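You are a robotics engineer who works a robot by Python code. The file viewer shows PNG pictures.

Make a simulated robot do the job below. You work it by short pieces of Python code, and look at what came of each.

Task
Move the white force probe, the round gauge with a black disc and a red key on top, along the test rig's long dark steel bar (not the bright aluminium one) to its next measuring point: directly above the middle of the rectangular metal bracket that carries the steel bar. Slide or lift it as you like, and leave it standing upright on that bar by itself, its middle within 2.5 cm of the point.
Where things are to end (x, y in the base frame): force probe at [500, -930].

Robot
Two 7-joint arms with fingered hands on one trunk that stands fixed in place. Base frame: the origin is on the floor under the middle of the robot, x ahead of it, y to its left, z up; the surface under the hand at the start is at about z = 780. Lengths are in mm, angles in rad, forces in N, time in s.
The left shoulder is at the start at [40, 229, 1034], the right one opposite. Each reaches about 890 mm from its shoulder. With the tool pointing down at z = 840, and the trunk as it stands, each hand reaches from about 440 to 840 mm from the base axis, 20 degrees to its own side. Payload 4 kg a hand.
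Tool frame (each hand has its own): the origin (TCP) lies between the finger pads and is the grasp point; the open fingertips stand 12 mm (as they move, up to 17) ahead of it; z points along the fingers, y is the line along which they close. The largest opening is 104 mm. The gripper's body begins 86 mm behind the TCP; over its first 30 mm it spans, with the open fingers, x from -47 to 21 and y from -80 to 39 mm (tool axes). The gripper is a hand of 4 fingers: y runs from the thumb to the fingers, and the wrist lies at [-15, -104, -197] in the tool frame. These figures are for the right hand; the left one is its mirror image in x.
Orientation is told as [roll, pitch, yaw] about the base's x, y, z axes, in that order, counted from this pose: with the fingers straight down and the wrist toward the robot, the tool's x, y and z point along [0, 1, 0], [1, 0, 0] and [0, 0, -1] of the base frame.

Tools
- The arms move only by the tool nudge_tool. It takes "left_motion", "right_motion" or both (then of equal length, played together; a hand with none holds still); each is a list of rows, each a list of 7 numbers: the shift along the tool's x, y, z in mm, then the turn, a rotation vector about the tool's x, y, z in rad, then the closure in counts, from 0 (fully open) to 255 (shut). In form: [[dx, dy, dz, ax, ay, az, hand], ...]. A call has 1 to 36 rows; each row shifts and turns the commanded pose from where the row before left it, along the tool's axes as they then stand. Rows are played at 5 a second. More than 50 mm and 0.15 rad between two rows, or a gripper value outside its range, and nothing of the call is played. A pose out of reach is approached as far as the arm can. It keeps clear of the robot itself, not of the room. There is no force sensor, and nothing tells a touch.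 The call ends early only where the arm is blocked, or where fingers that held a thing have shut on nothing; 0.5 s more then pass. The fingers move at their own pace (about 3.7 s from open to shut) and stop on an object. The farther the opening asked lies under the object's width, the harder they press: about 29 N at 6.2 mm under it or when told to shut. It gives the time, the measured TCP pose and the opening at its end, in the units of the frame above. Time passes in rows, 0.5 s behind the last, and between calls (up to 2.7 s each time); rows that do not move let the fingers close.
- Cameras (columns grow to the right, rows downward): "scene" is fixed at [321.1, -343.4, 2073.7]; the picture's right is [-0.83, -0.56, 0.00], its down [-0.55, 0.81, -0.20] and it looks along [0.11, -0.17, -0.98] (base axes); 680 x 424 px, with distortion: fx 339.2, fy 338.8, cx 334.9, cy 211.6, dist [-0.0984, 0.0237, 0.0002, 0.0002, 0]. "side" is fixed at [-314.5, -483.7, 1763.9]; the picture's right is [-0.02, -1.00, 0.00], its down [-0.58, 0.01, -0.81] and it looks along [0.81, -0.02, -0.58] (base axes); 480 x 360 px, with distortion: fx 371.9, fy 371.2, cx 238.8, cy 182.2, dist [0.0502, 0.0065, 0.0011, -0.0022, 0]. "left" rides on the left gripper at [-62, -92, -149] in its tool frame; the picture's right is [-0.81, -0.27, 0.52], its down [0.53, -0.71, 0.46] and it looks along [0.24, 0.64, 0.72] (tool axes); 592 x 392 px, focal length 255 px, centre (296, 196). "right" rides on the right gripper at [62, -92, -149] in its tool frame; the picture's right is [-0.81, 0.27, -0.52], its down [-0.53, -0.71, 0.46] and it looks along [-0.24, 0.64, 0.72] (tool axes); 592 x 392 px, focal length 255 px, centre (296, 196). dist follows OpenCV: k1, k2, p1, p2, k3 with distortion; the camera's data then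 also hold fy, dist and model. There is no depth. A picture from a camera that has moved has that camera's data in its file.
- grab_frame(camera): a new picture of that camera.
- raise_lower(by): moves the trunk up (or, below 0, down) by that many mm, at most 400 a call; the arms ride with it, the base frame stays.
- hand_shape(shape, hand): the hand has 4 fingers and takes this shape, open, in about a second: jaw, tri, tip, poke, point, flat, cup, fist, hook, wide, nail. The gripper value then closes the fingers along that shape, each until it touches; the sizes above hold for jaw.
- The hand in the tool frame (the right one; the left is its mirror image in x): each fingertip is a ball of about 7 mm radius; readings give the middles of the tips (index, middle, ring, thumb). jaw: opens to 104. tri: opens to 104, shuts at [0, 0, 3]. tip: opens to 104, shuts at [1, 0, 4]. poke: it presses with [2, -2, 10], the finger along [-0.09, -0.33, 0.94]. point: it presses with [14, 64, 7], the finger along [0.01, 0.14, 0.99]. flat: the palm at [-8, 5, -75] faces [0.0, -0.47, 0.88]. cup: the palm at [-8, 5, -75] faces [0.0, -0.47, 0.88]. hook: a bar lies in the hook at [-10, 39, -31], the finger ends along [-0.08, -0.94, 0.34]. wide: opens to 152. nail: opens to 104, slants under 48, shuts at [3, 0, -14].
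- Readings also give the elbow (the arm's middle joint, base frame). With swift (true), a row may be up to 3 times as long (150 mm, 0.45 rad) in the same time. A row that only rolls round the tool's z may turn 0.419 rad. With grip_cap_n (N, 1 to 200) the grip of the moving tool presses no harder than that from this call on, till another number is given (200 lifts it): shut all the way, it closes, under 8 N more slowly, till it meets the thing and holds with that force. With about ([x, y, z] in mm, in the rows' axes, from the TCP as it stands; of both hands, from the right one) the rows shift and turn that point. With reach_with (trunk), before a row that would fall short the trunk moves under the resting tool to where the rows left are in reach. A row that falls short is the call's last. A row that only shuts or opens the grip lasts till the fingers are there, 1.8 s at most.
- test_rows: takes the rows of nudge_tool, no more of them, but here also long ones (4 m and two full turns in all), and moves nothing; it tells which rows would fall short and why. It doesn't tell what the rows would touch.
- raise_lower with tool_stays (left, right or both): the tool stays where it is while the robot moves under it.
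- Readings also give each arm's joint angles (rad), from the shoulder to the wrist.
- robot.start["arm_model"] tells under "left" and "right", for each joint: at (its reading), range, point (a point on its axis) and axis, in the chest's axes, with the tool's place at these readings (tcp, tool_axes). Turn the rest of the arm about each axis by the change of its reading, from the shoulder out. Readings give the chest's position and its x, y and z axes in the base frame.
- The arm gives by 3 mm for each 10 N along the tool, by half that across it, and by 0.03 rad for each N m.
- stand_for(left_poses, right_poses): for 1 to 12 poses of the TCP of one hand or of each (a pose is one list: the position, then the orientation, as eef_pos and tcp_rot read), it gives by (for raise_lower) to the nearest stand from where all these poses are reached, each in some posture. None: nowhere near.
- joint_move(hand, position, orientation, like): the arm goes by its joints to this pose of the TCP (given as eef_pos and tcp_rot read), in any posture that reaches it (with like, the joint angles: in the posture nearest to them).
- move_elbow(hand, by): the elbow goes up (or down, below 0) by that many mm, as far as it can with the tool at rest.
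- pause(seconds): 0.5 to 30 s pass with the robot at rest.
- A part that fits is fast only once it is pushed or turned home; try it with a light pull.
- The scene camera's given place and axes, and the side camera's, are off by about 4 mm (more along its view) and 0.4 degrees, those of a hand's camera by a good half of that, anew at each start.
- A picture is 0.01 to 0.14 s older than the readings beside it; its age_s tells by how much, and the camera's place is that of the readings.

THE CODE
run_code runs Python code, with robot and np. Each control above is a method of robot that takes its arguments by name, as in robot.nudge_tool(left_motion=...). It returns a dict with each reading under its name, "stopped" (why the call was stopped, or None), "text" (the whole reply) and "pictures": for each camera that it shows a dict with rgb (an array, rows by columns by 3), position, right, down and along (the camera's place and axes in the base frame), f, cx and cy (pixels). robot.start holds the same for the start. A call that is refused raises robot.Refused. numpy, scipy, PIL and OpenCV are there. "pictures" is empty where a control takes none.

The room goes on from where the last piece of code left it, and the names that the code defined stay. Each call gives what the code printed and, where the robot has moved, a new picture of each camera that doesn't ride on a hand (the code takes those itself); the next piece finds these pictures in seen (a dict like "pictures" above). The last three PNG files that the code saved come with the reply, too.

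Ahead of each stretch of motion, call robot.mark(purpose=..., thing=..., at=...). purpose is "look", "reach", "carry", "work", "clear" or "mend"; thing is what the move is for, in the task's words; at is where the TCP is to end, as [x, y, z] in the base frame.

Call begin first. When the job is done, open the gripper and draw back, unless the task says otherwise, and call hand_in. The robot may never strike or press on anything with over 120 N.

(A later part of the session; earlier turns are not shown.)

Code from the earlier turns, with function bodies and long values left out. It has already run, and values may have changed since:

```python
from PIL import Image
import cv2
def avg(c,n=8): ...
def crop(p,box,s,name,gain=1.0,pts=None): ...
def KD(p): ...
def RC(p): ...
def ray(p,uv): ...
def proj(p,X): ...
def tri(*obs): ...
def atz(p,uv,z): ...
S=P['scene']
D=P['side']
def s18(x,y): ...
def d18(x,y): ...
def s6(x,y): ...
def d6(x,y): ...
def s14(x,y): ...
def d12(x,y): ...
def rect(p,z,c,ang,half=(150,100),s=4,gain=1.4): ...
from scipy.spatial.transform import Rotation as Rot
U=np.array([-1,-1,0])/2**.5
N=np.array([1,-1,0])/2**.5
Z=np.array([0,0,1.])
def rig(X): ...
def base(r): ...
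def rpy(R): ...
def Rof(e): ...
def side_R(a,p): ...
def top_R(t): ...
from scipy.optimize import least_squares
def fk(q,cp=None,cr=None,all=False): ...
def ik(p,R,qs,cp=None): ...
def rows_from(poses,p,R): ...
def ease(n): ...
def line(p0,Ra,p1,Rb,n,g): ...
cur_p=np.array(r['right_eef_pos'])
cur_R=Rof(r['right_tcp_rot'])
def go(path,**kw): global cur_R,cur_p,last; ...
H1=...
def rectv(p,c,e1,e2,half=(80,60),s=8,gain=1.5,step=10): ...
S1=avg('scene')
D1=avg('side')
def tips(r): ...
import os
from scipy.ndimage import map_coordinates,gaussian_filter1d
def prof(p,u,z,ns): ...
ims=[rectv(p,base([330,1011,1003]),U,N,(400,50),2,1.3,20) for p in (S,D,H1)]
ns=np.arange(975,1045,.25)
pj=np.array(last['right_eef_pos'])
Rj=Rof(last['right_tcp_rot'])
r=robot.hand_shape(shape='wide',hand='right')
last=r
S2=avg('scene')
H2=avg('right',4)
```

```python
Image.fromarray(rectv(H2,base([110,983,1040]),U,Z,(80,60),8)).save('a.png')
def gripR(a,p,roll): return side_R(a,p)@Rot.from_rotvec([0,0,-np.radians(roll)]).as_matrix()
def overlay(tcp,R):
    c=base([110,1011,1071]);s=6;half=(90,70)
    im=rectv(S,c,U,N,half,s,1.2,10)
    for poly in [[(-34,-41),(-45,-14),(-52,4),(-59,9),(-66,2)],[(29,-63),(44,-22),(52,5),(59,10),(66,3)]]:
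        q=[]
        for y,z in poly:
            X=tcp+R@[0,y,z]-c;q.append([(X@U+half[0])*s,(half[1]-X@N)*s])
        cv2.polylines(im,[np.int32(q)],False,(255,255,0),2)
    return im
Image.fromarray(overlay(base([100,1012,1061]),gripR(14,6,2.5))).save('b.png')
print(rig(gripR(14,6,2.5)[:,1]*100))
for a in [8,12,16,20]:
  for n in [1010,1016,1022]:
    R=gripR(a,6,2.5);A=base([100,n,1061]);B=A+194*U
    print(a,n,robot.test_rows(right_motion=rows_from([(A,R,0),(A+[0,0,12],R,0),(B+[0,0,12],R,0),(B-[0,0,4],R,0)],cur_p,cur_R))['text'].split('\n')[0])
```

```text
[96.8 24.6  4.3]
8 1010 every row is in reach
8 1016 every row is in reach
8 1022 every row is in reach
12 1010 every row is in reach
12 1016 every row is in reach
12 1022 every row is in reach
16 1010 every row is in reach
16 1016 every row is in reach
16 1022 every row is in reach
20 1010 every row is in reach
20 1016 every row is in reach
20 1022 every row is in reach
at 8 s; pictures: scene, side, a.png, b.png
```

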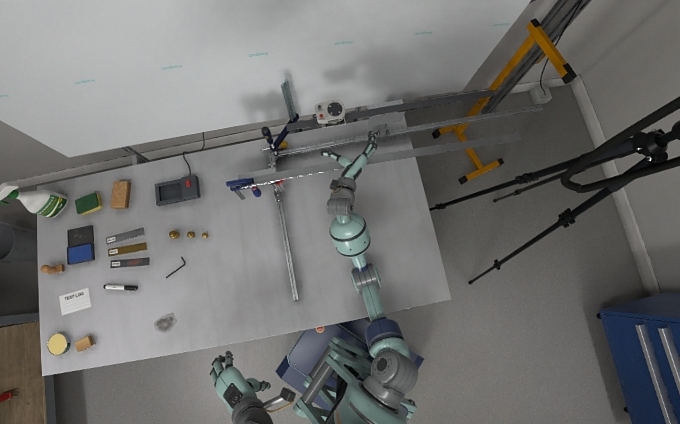

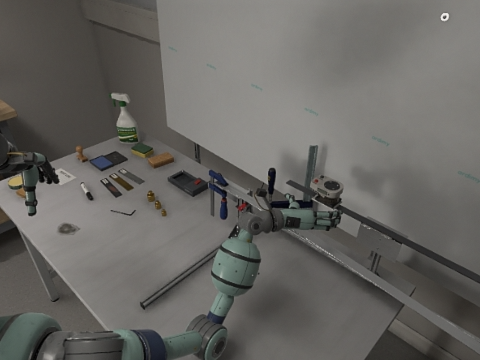

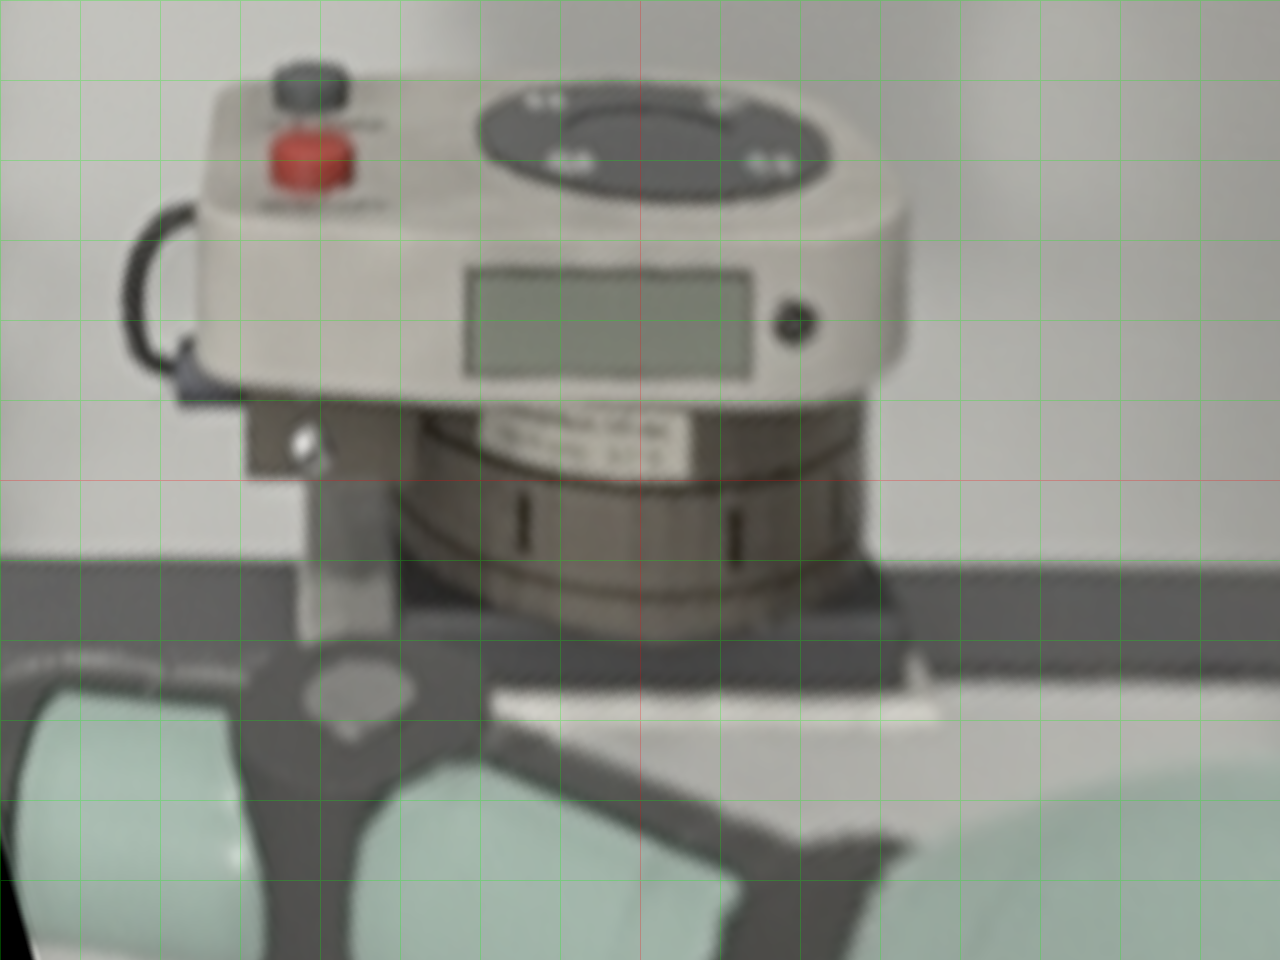

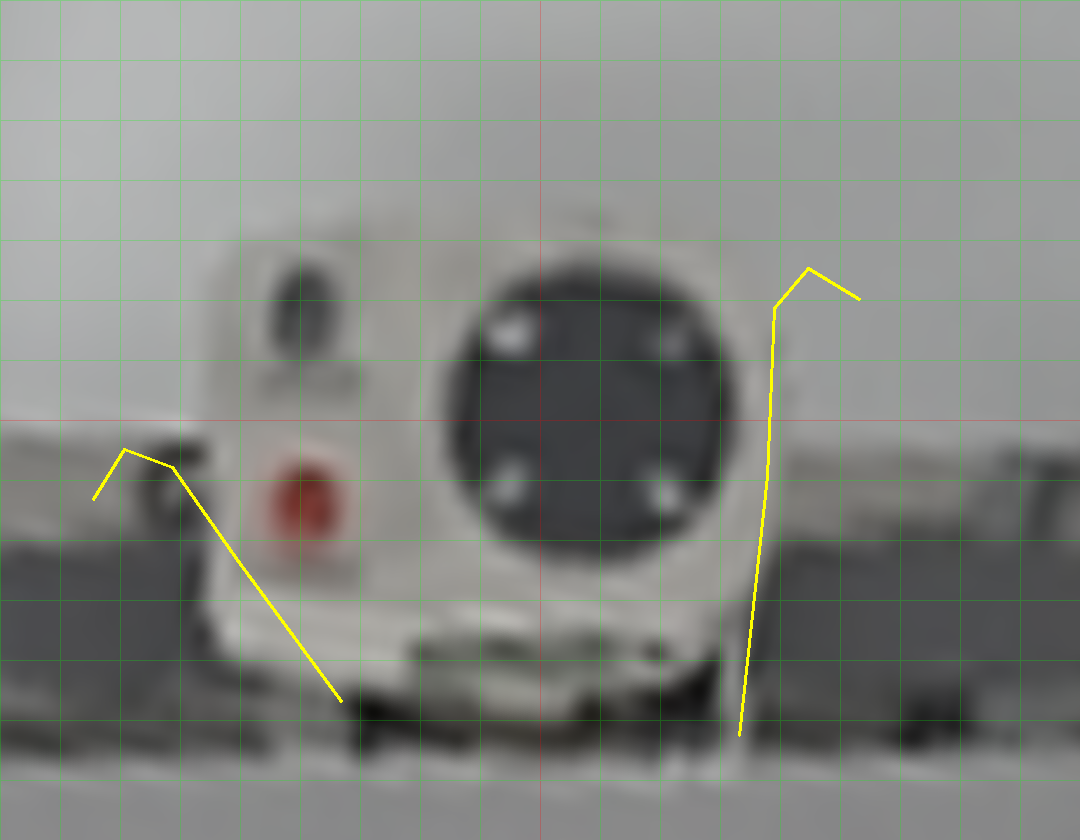

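```python
off=np.array(last['right_eef_pos'])-cur_p
Rg=gripR(12,6,2.5)
G=base([101,1001,1061])
path=line(cur_p,cur_R,G-off,Rg,12,0)
path=[(p,R,int(round(45*min(1,(i+1)/7)))) for i,(p,R,g) in enumerate(path)]
robot.mark(purpose='reach',thing='force probe',at=[float(x) for x in G])
go(path,grip_cap_n=12)
def look(uc=110,n=6):
    global Sx,Dx,Hx
    Sx=avg('scene',n);Dx=avg('side',n);Hx=avg('right',4)
    Image.fromarray(rectv(Sx,base([uc,1011,1065]),U,N,(100,80),6,1.2,10)).save('a.png')
    Image.fromarray(rectv(Dx,base([uc,1011,1040]),U,Z,(100,80),6,1.5,10)).save('b.png')
    Image.fromarray(rectv(Hx,base([uc,1011,1040]),U,Z,(100,80),6,1.5,10)).save('c.png')
    print('tips',[rig(t) for t in tips(last)])
look()
```

```text
stopped None | aim [  98.9 1003.  1061.7] read [ 100.7 1002.1 1064.5] rot err [-0.001 -0.002  0.002]
time: 11.2
right_eef_pos: [637.4, -779.8, 1064.5]
right_tcp_rot: [1.468, -0.043, -2.14]
right_gripper_width: 125.5
right_shape: wide
right_fingertips: [[5.3, 70.5, -4.8], [-10.8, 70.0, -1.9], [-27.4, 69.6, -6.1], [-0.6, -70.0, -4.5]]
right_joint angles: [0.869, 0.557, 0.344, 1.108, -0.831, -0.824, 2.236]
right_elbow: [280.6, -421.1, 938.8]
right joints allow a turn about the tool's z of: [3.491, -1.92]
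trunk travel left (down, up): [-309.0, 198.0]
chest position: [14.7, -0.3, 1103.2]
chest axes: [[0.9999, 0.0, -0.0136], [0.0, 1.0, 0.0], [0.0136, 0.0, 0.9999]]
tips [array([ 170.2, 1013. , 1073.3]), array([ 170.1, 1014.3, 1057. ]), array([ 171.6, 1008.6, 1040.9]), array([  33.4,  982.7, 1061.4])]
at 11 s; pictures: scene, side, a.png, b.png, c.png
```

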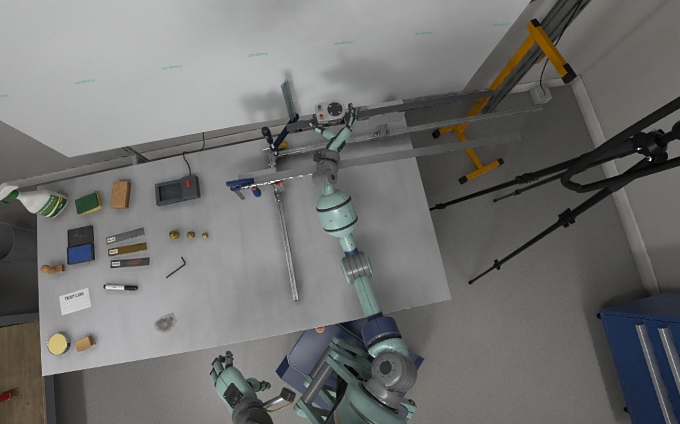

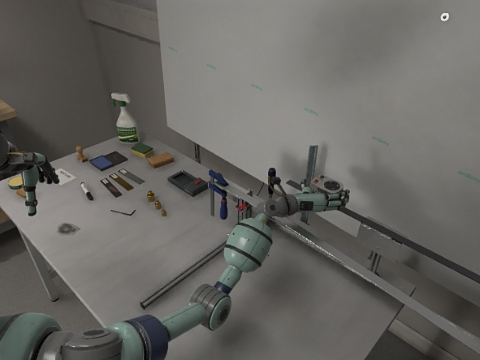

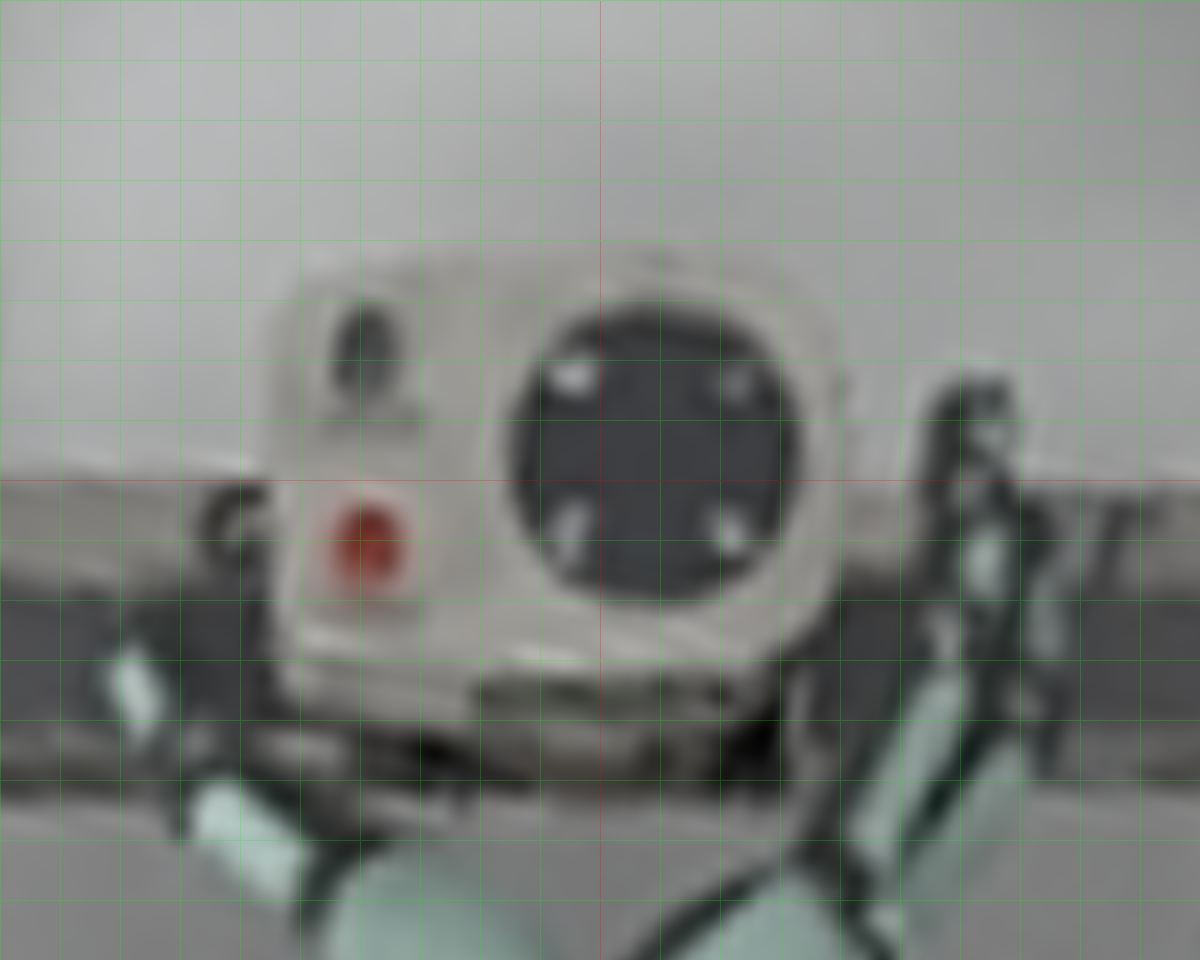

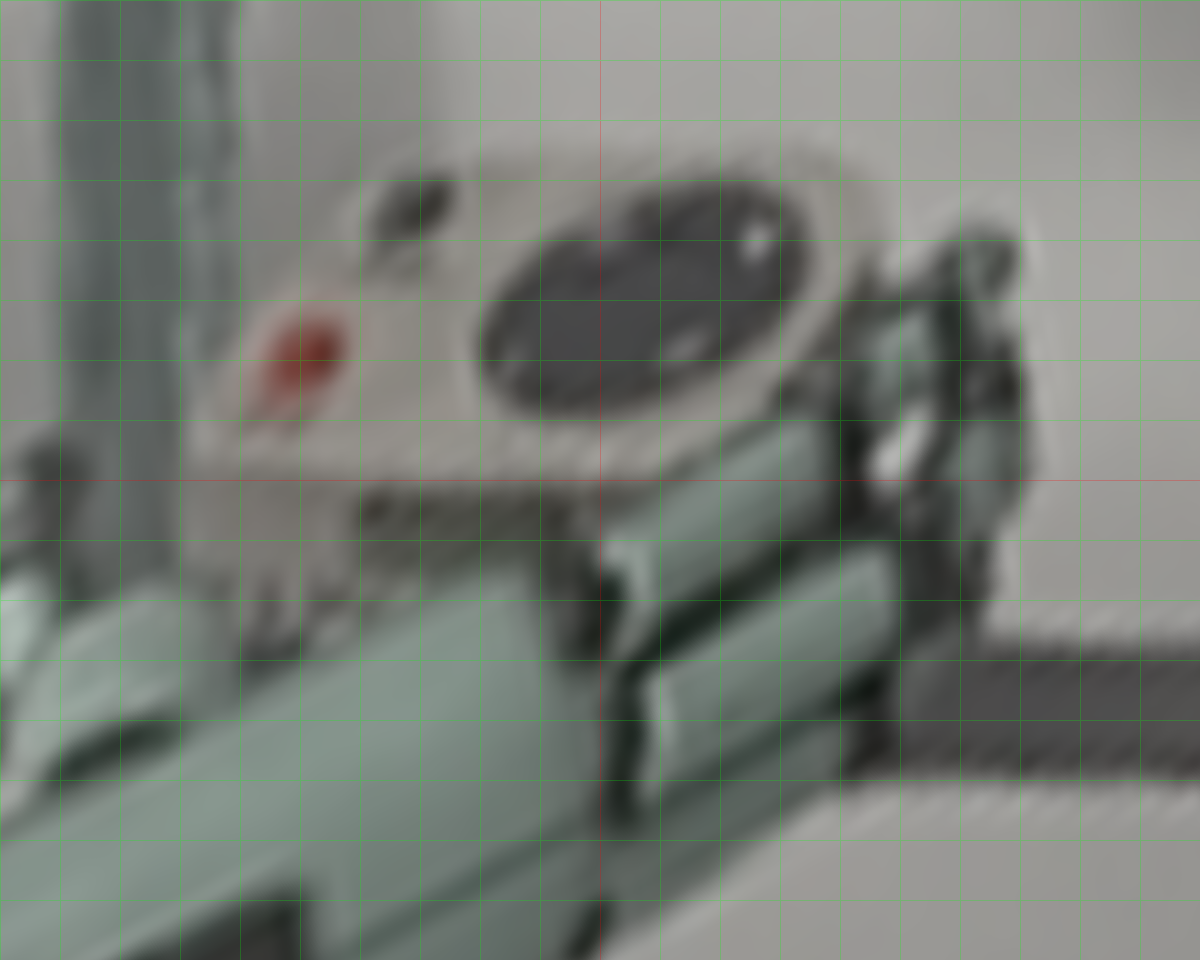

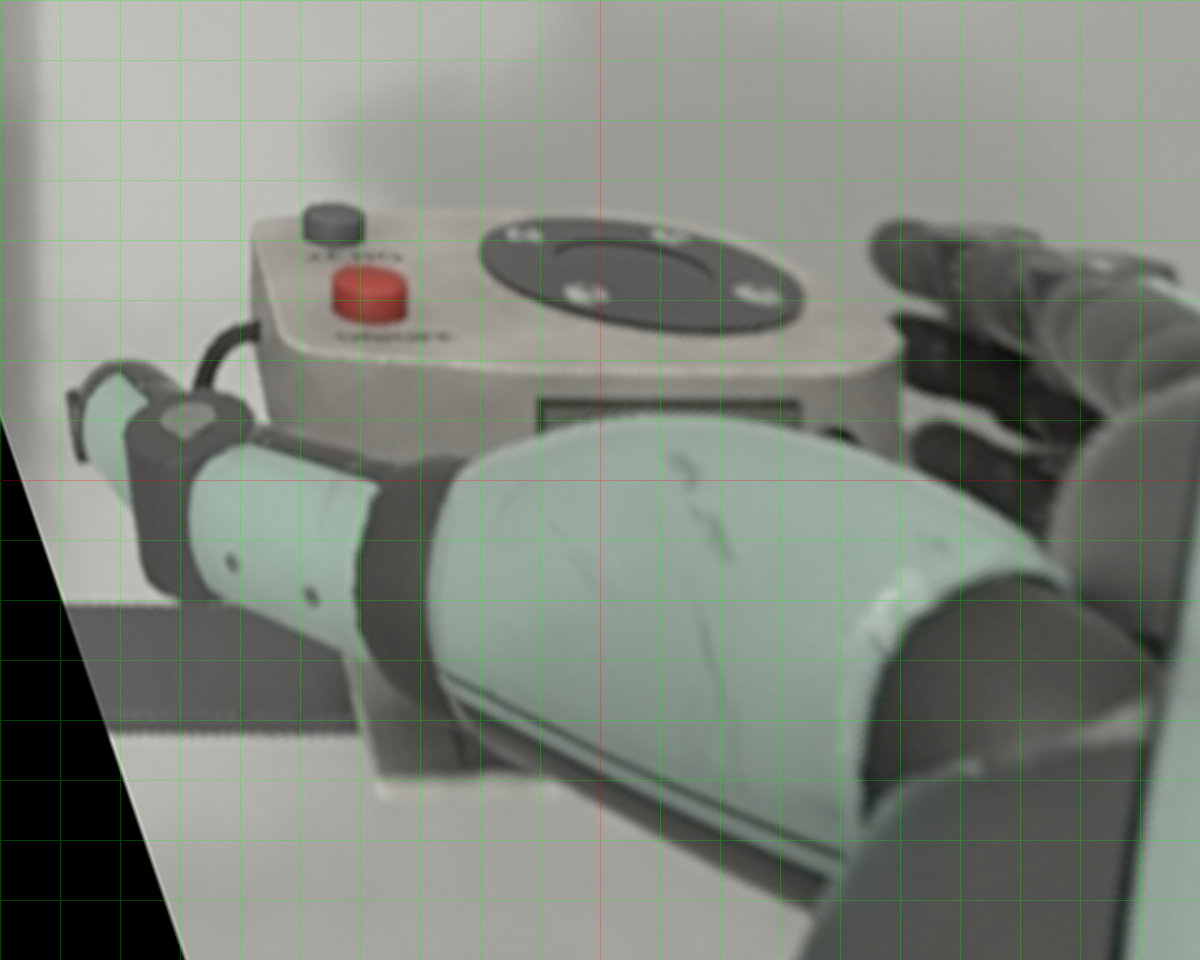

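```python
H3=Hx;r3=last
p1=cur_p+np.array([0,0,-4.5])
robot.mark(purpose='reach',thing='force probe',at=[float(x) for x in np.array(last['right_eef_pos'])+[0,0,-4.5]])
path=[(p,R,g) for (p,R,_),g in zip(line(cur_p,cur_R,p1,cur_R,3,0),[53,61,69])]+[(p1,cur_R,255)]*3
go(path,grip_cap_n=7)
look()
```

```text
stopped None | aim [  98.9 1003.  1057.2] read [  98.9 1003.2 1058.7] rot err [-0.001 -0.002  0.002]
time: 13.8
right_eef_pos: [639.4, -779.3, 1058.7]
right_tcp_rot: [1.468, -0.043, -2.14]
right_gripper_width: 91.5
right_shape: wide
right_fingertips: [[6.0, 52.3, 4.4], [-11.1, 50.6, 4.1], [-27.3, 48.1, 0.3], [-0.5, -58.7, 1.7]]
right_joint angles: [0.86, 0.553, 0.346, 1.107, -0.84, -0.819, 2.248]
right_elbow: [275.8, -419.0, 936.3]
right joints allow a turn about the tool's z of: [3.491, -1.92]
trunk travel left (down, up): [-309.0, 198.0]
chest position: [14.7, -0.3, 1103.2]
chest axes: [[0.9999, 0.0, -0.0136], [0.0, 1.0, 0.0001], [0.0136, -0.0001, 0.9999]]
tips [array([ 148.7, 1019.2, 1066.5]), array([ 148.2, 1017. , 1049.4]), array([ 147.5, 1011.3, 1033.6]), array([  41.3,  992.2, 1055.5])]
at 14 s; pictures: scene, side, a.png, b.png, c.png
```

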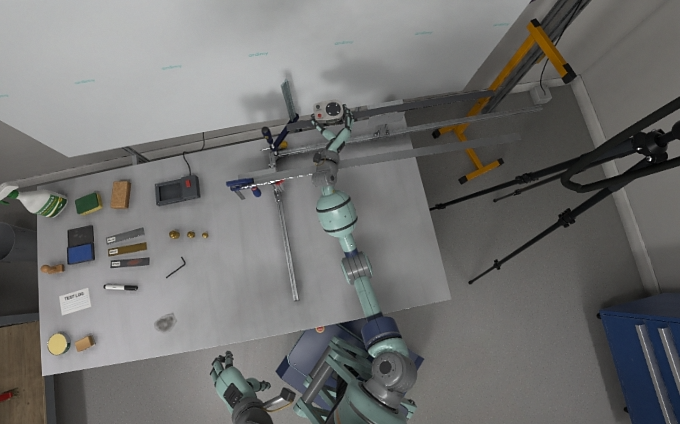

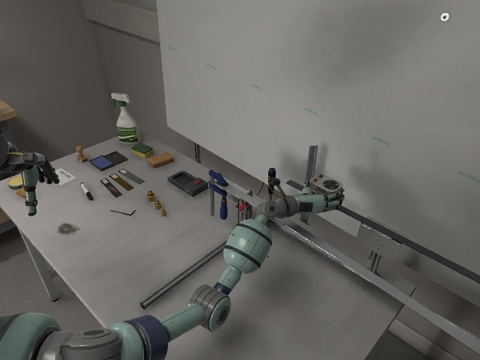

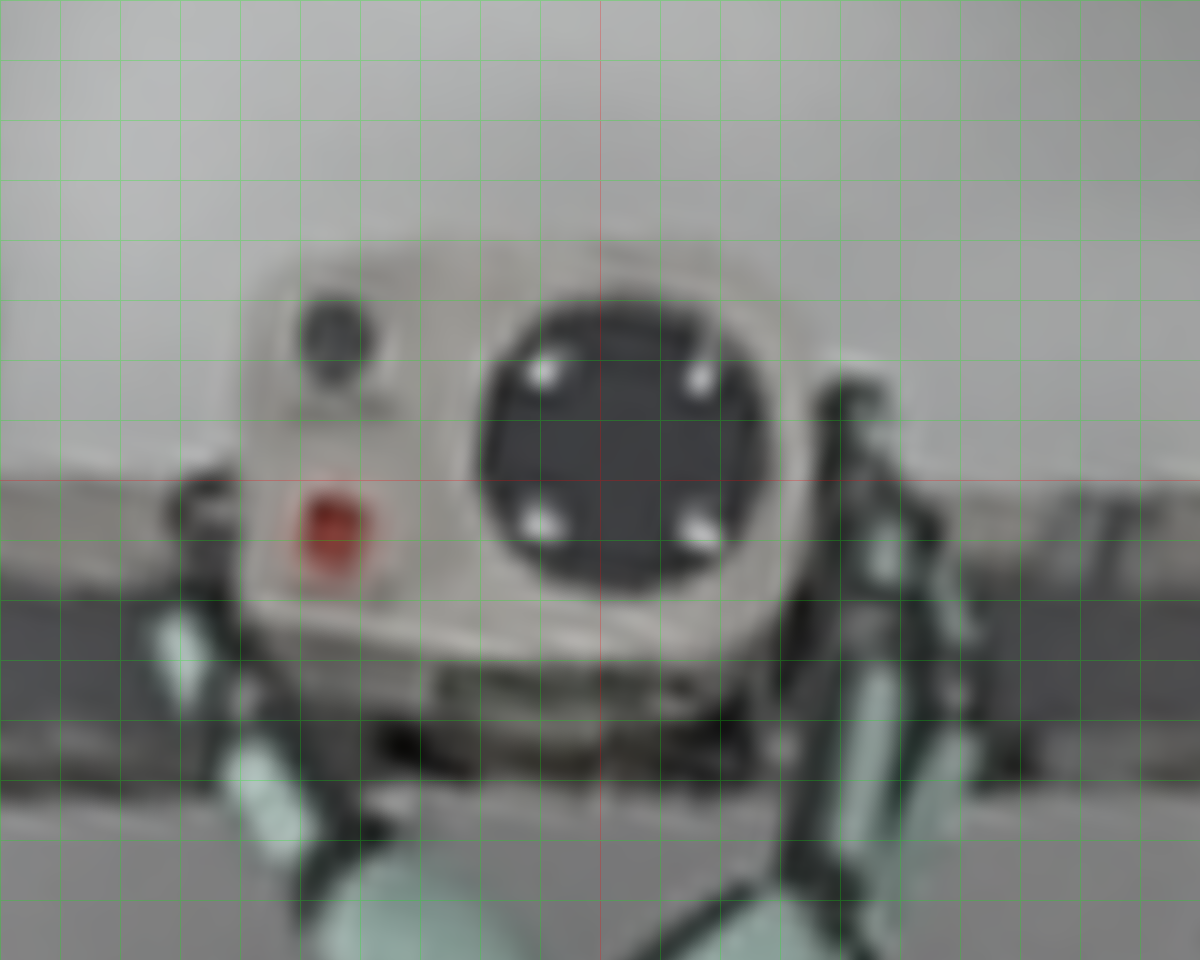

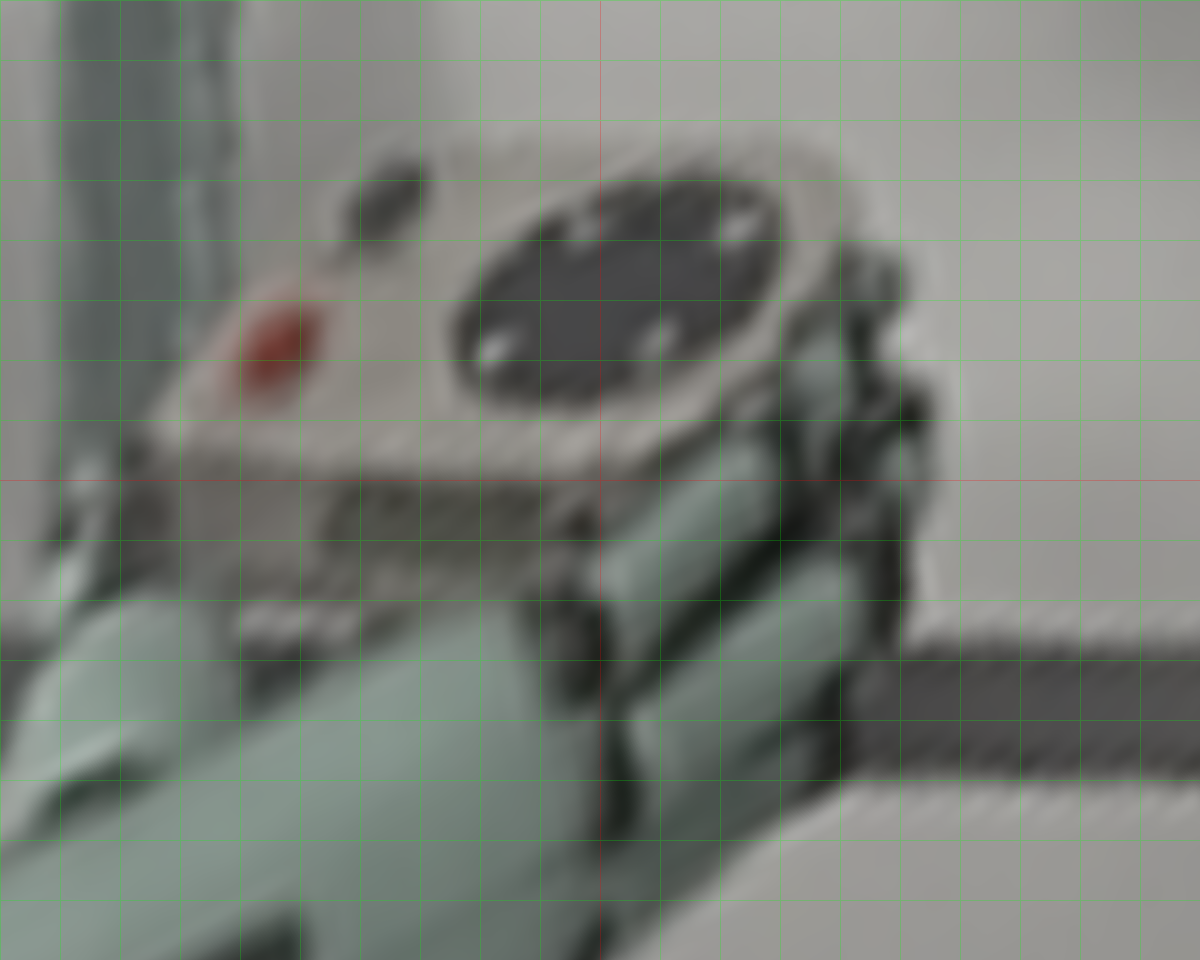

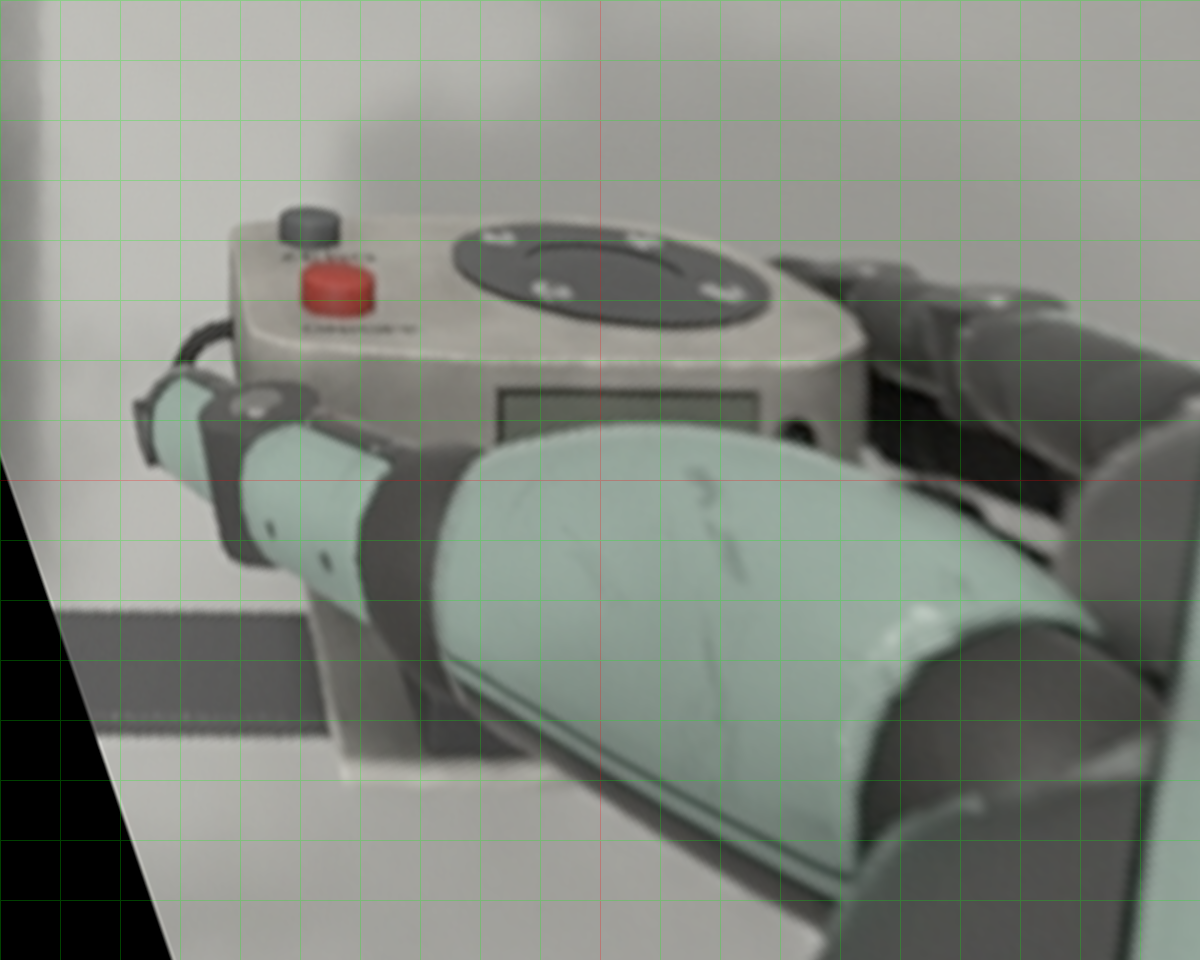

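```python
H4=Hx;S4=Sx;D4=Dx;r4=last;g_p=cur_p.copy();g_read=np.array(last['right_eef_pos'])
delta=199*U-1.0*N
robot.mark(purpose='carry',thing='force probe',at=[float(x) for x in g_read+delta])
path=[(cur_p,cur_R,255)]*2+line(cur_p,cur_R,cur_p+10*Z,cur_R,4,255)
go(path,grip_cap_n=13)
look()
a=np.asarray(H4['rgb'],float);b=np.asarray(Hx['rgb'],float)
im=np.hstack([a[160:360,200:380],b[160:360,200:380]])
Image.fromarray(np.clip(im*1.5,0,255).astype(np.uint8)).resize((1440,800),Image.BICUBIC).save('b.png')
```

```text
stopped None | aim [  98.9 1003.  1067.2] read [  99.1 1001.5 1069.3] rot err [ 0.    -0.     0.002]
time: 16.1
right_eef_pos: [638.1, -778.2, 1069.3]
right_tcp_rot: [1.466, -0.043, -2.14]
right_gripper_width: 97.8
right_shape: wide
right_fingertips: [[4.7, 51.2, 3.9], [-11.1, 50.6, 4.1], [-28.5, 48.0, -0.3], [-1.5, -57.8, 2.2]]
right_joint angles: [0.876, 0.555, 0.346, 1.119, -0.824, -0.833, 2.217]
right_elbow: [275.9, -419.5, 941.8]
right joints allow a turn about the tool's z of: [3.491, -1.92]
trunk travel left (down, up): [-309.0, 198.0]
chest position: [16.1, 0.0, 1101.9]
chest axes: [[0.9999, 0.0, -0.014], [0.0, 1.0, 0.0005], [0.014, -0.0005, 0.9999]]
tips [array([ 147.9, 1016.7, 1075.8]), array([ 148.3, 1015.3, 1060. ]), array([ 147.8, 1008.8, 1043.1]), array([  42.3,  991.1, 1065.1])]
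at 16 s; pictures: scene, side, a.png, c.png, b.png
```

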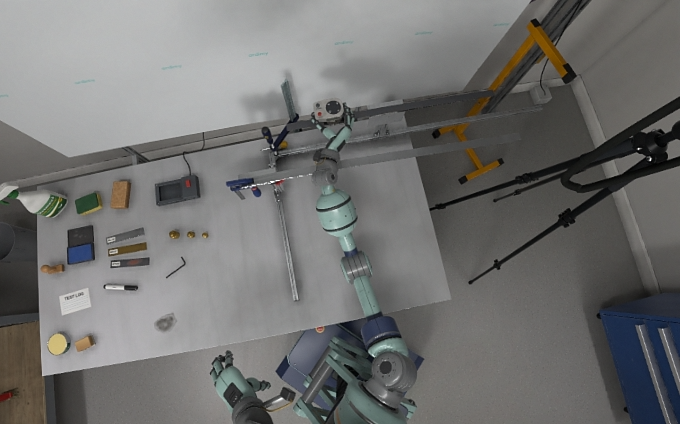

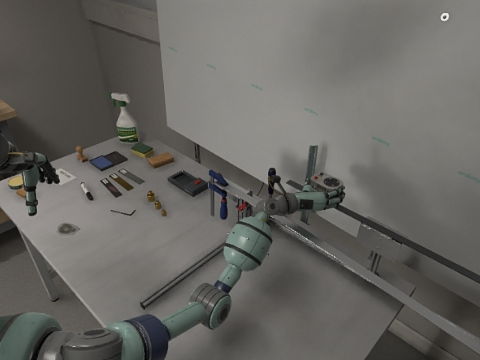

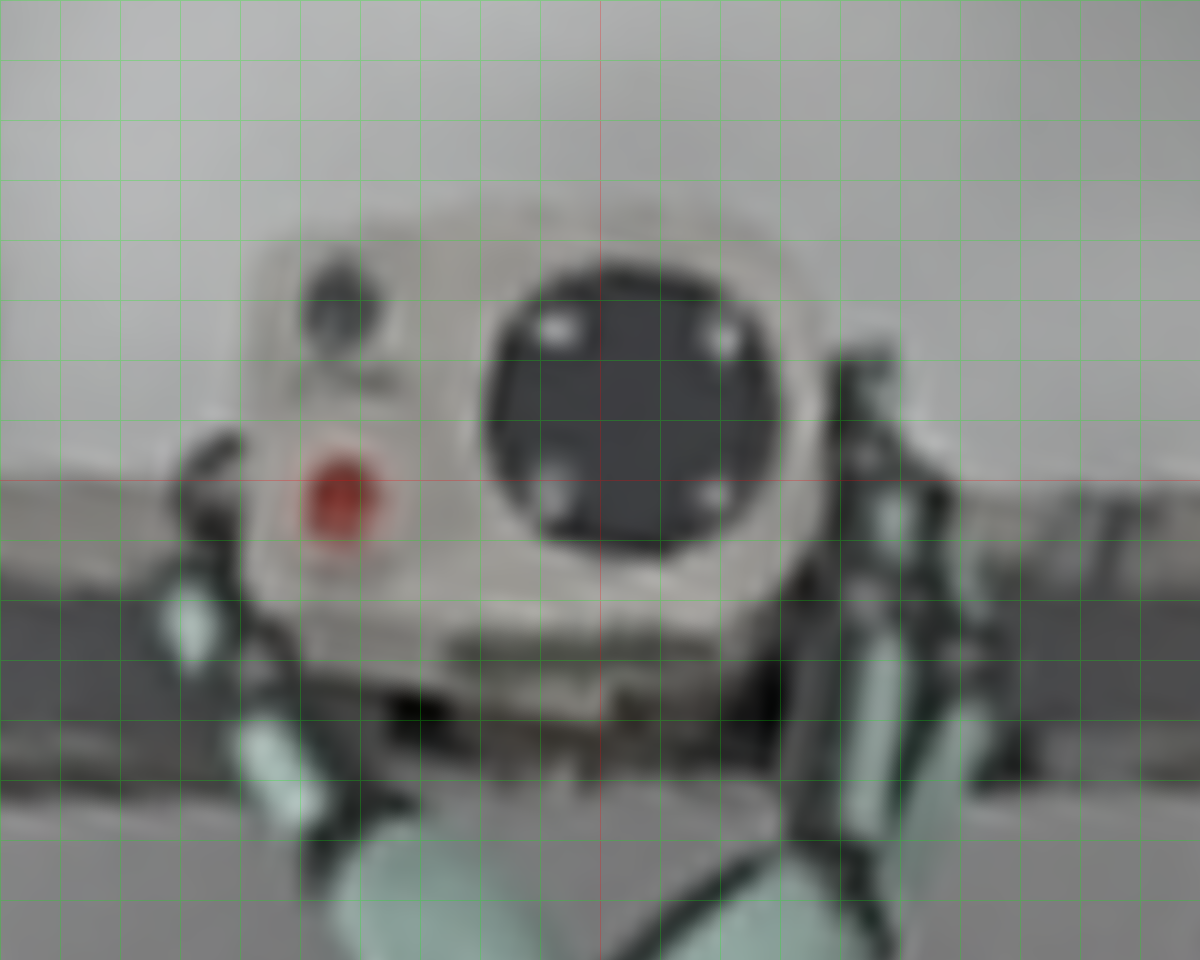

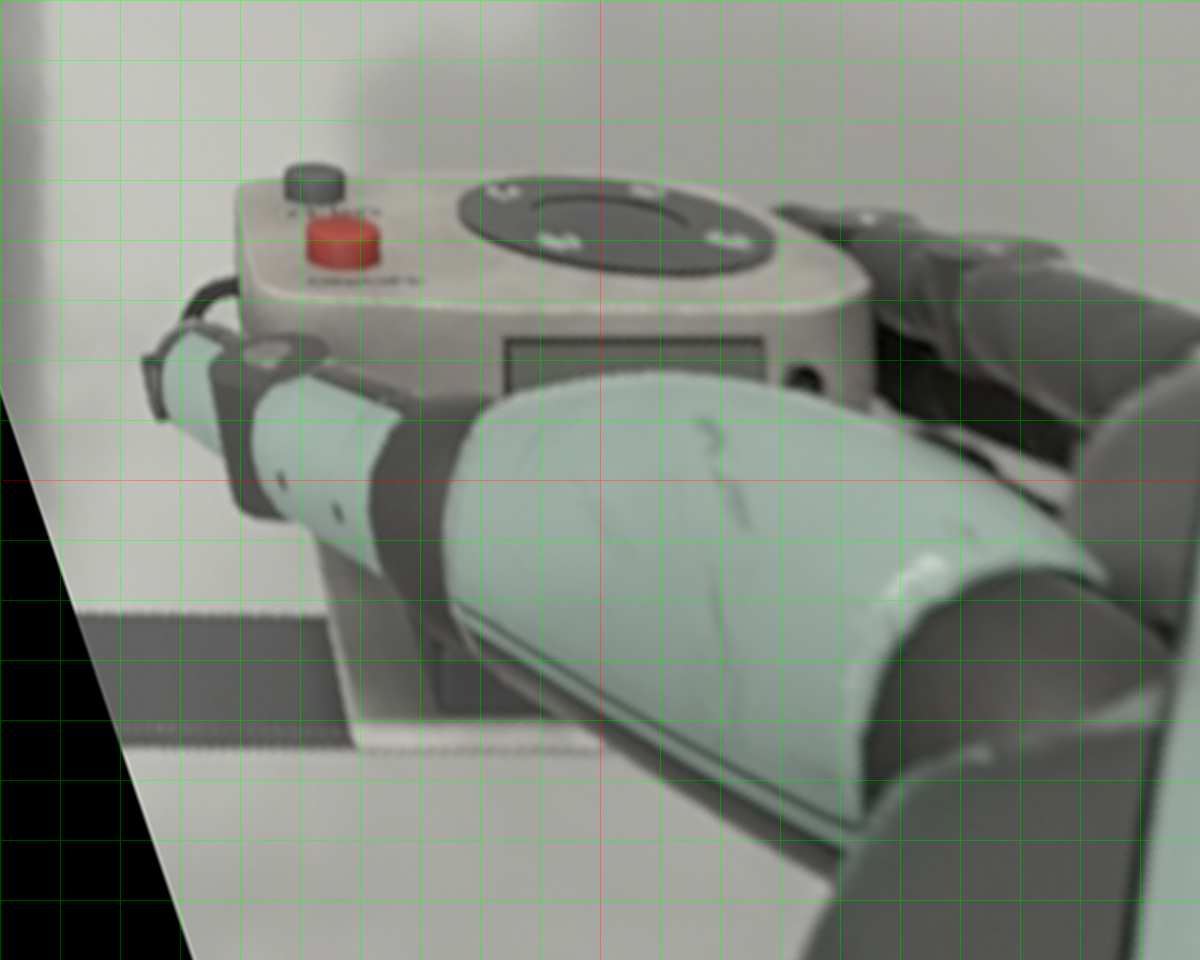

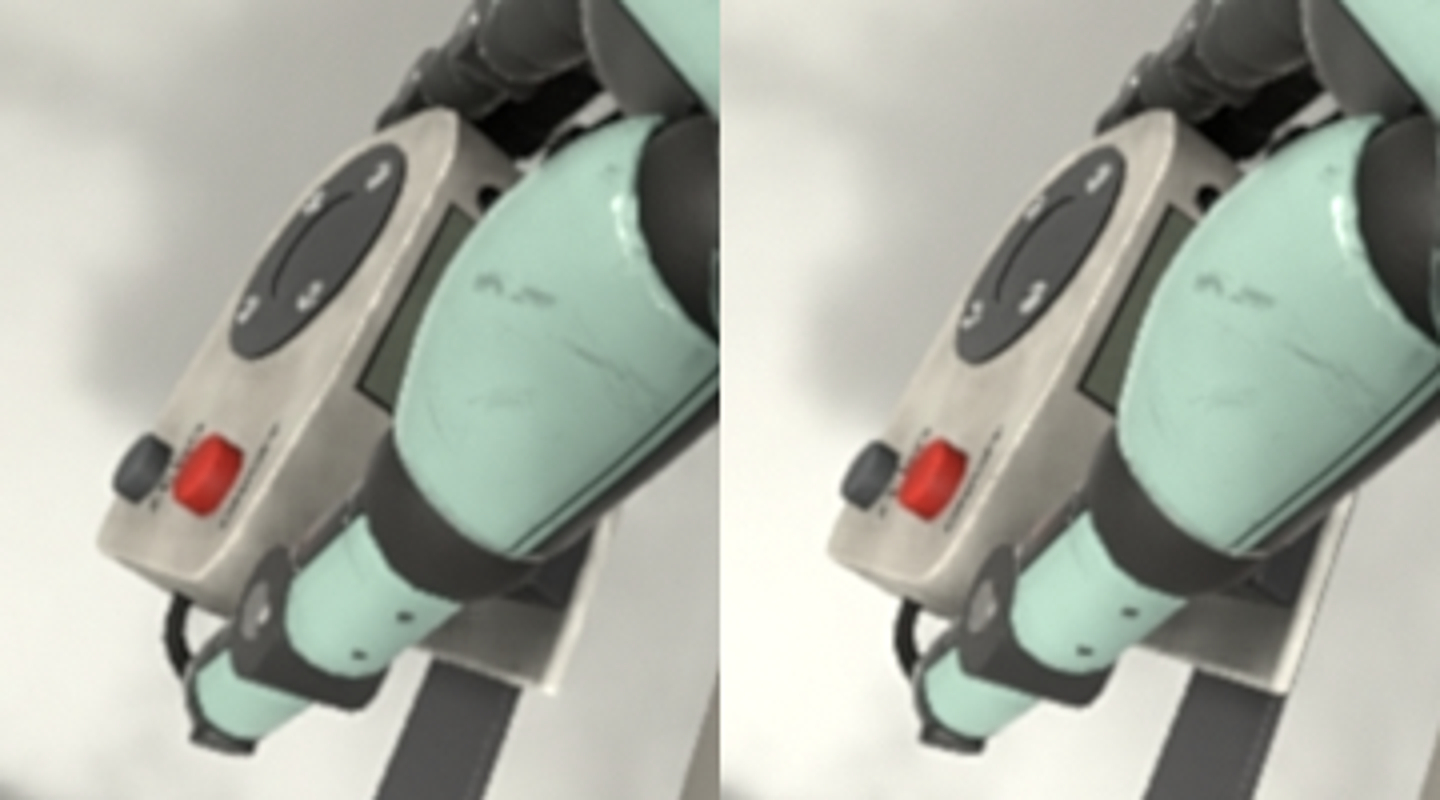

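```python
H5=Hx;r5=last
def onplane(p,xy,nrm,d):  # xy in the rectified picture of H3
    X=base([110+(xy[0]-600)/6,1011,1040+(480-xy[1])/6]);o=np.array(p['position']);v=X-o
    return o+v*(d-o@nrm)/(v@nrm)
zt=1074.5
mp=[onplane(H3,xy,Z,zt) for xy in [(524,234),(670,236),(586,294),(757,294),(395,336)]]+[onplane(H3,(370,293),Z,zt+3),onplane(H3,(333,222),Z,zt+3)]
mp+=[onplane(H3,(538,400),N,978),onplane(H3,(800,400),N,978),onplane(H3,(378,776),N,984),onplane(H3,(235,335),N,1011)]
mp=np.array(mp);print([rig(m) for m in mp])
def gray(p):
    g=np.asarray(p['rgb'],float).mean(2); m=g[200:290,240:300].mean(); return np.clip(g*110/m,0,255).astype(np.uint8)
C0=base([110,1011,1008])
def pose(H,chain=()):
    uv=np.float32([proj(H3,m) for m in mp]);u1=uv.copy()
    u1,st,_=cv2.calcOpticalFlowPyrLK(gray(H3),gray(H),uv,np.float32(uv+[-5,5]),winSize=(11,11),maxLevel=1,flags=cv2.OPTFLOW_USE_INITIAL_FLOW)
    t0=np.array(H['position'])-H3['position']
    def f(x): 
        X=(mp-C0)@Rot.from_rotvec(x[3:]).as_matrix().T+C0+x[:3]; return (np.array([proj(H,q) for q in X])-u1).ravel()
    s=least_squares(f,np.r_[t0,0,0,0],loss='soft_l1',f_scale=.4,x_scale=[1,1,1,.02,.02,.02])
    print('foot shift',rig(s.x[:3]),'turn deg about u,n,z',rig(np.degrees(s.x[3:])),'res',np.linalg.norm(s.fun.reshape(-1,2),axis=1).round(1));return s.x
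x4=pose(H4);x5=pose(H5)
```

```text
[array([ 104.3, 1030.2, 1074.5]), array([ 130.9, 1029.1, 1074.5]), array([ 103.9, 1002.2, 1074.5]), array([ 130.9, 1002.2, 1074.5]), array([  70.3,  987.2, 1074.5]), array([  68.3,  995.1, 1077.5]), array([  68.4, 1027.8, 1077.5]), array([  87.2,  978. , 1070. ]), array([ 122.2,  978. , 1070. ]), array([  67.1,  984. , 1014.5]), array([  49.2, 1011. , 1064.2])]
foot shift [-3.6  3.3 -1.2] turn deg about u,n,z [ 0.1 -0.1 -0.9] res [0.2 0.3 0.7 0.3 0.5 0.2 0.3 0.3 1.3 0.9 0.4]
foot shift [-2.1  1.6  6.9] turn deg about u,n,z [-1.3 -0.7 -0.6] res [0.3 0.2 0.6 0.5 0.5 0.3 0.4 0.2 1.1 0.  0.1]
at 16 s; pictures: none, as the robot has not moved
```

```python
delta=197*U-0.5*N
robot.mark(purpose='carry',thing='force probe',at=[float(x) for x in g_read+delta])
p0=cur_p.copy();n=17
path=[]
sm=lambda t:(lambda c:c*c*(3-2*c))(np.clip(t,0,1))
for i in range(1,n+1):
    path.append((p0+delta*sm(i/13)+Z*(3*sm(i/4)-13.5*sm((i-10)/7)),cur_R,255))
go(path)
look(304)
x6=pose(Hx)
```

```text
stopped None | aim [ 295.9 1002.5 1056.7] read [ 296.7 1001.4 1057.5] rot err [ 0.001 -0.002  0.002]
time: 19.7
right_eef_pos: [498.3, -917.9, 1057.5]
right_tcp_rot: [1.467, -0.042, -2.14]
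right_gripper_width: 97.9
right_shape: wide
right_fingertips: [[4.7, 51.2, 3.9], [-11.1, 50.6, 4.1], [-28.2, 47.1, 0.4], [-0.3, -58.2, 2.1]]
right_joint angles: [0.627, 0.843, 0.571, 1.08, -0.408, -0.642, 2.035]
right_elbow: [188.0, -496.6, 941.3]
right joints allow a turn about the tool's z of: [1.571, -0.524]
trunk travel left (down, up): [-309.0, 198.0]
chest position: [14.7, -0.7, 1100.9]
chest axes: [[0.9999, 0.0, -0.0136], [0.0, 1.0, 0.0004], [0.0136, -0.0004, 0.9999]]
tips [array([ 345.6, 1016.6, 1063.9]), array([ 345.9, 1015.2, 1048.2]), array([ 344.4, 1009.3, 1031.4]), array([ 239.5,  990.9, 1054.5])]
foot shift [194.    1.9  -3.7] turn deg about u,n,z [ 0.3 -0.1 -0.5] res [0.4 0.2 0.6 0.2 0.5 1.1 0.2 0.3 0.8 1.4 0.2]
at 20 s; pictures: scene, side, a.png, b.png, c.png
```

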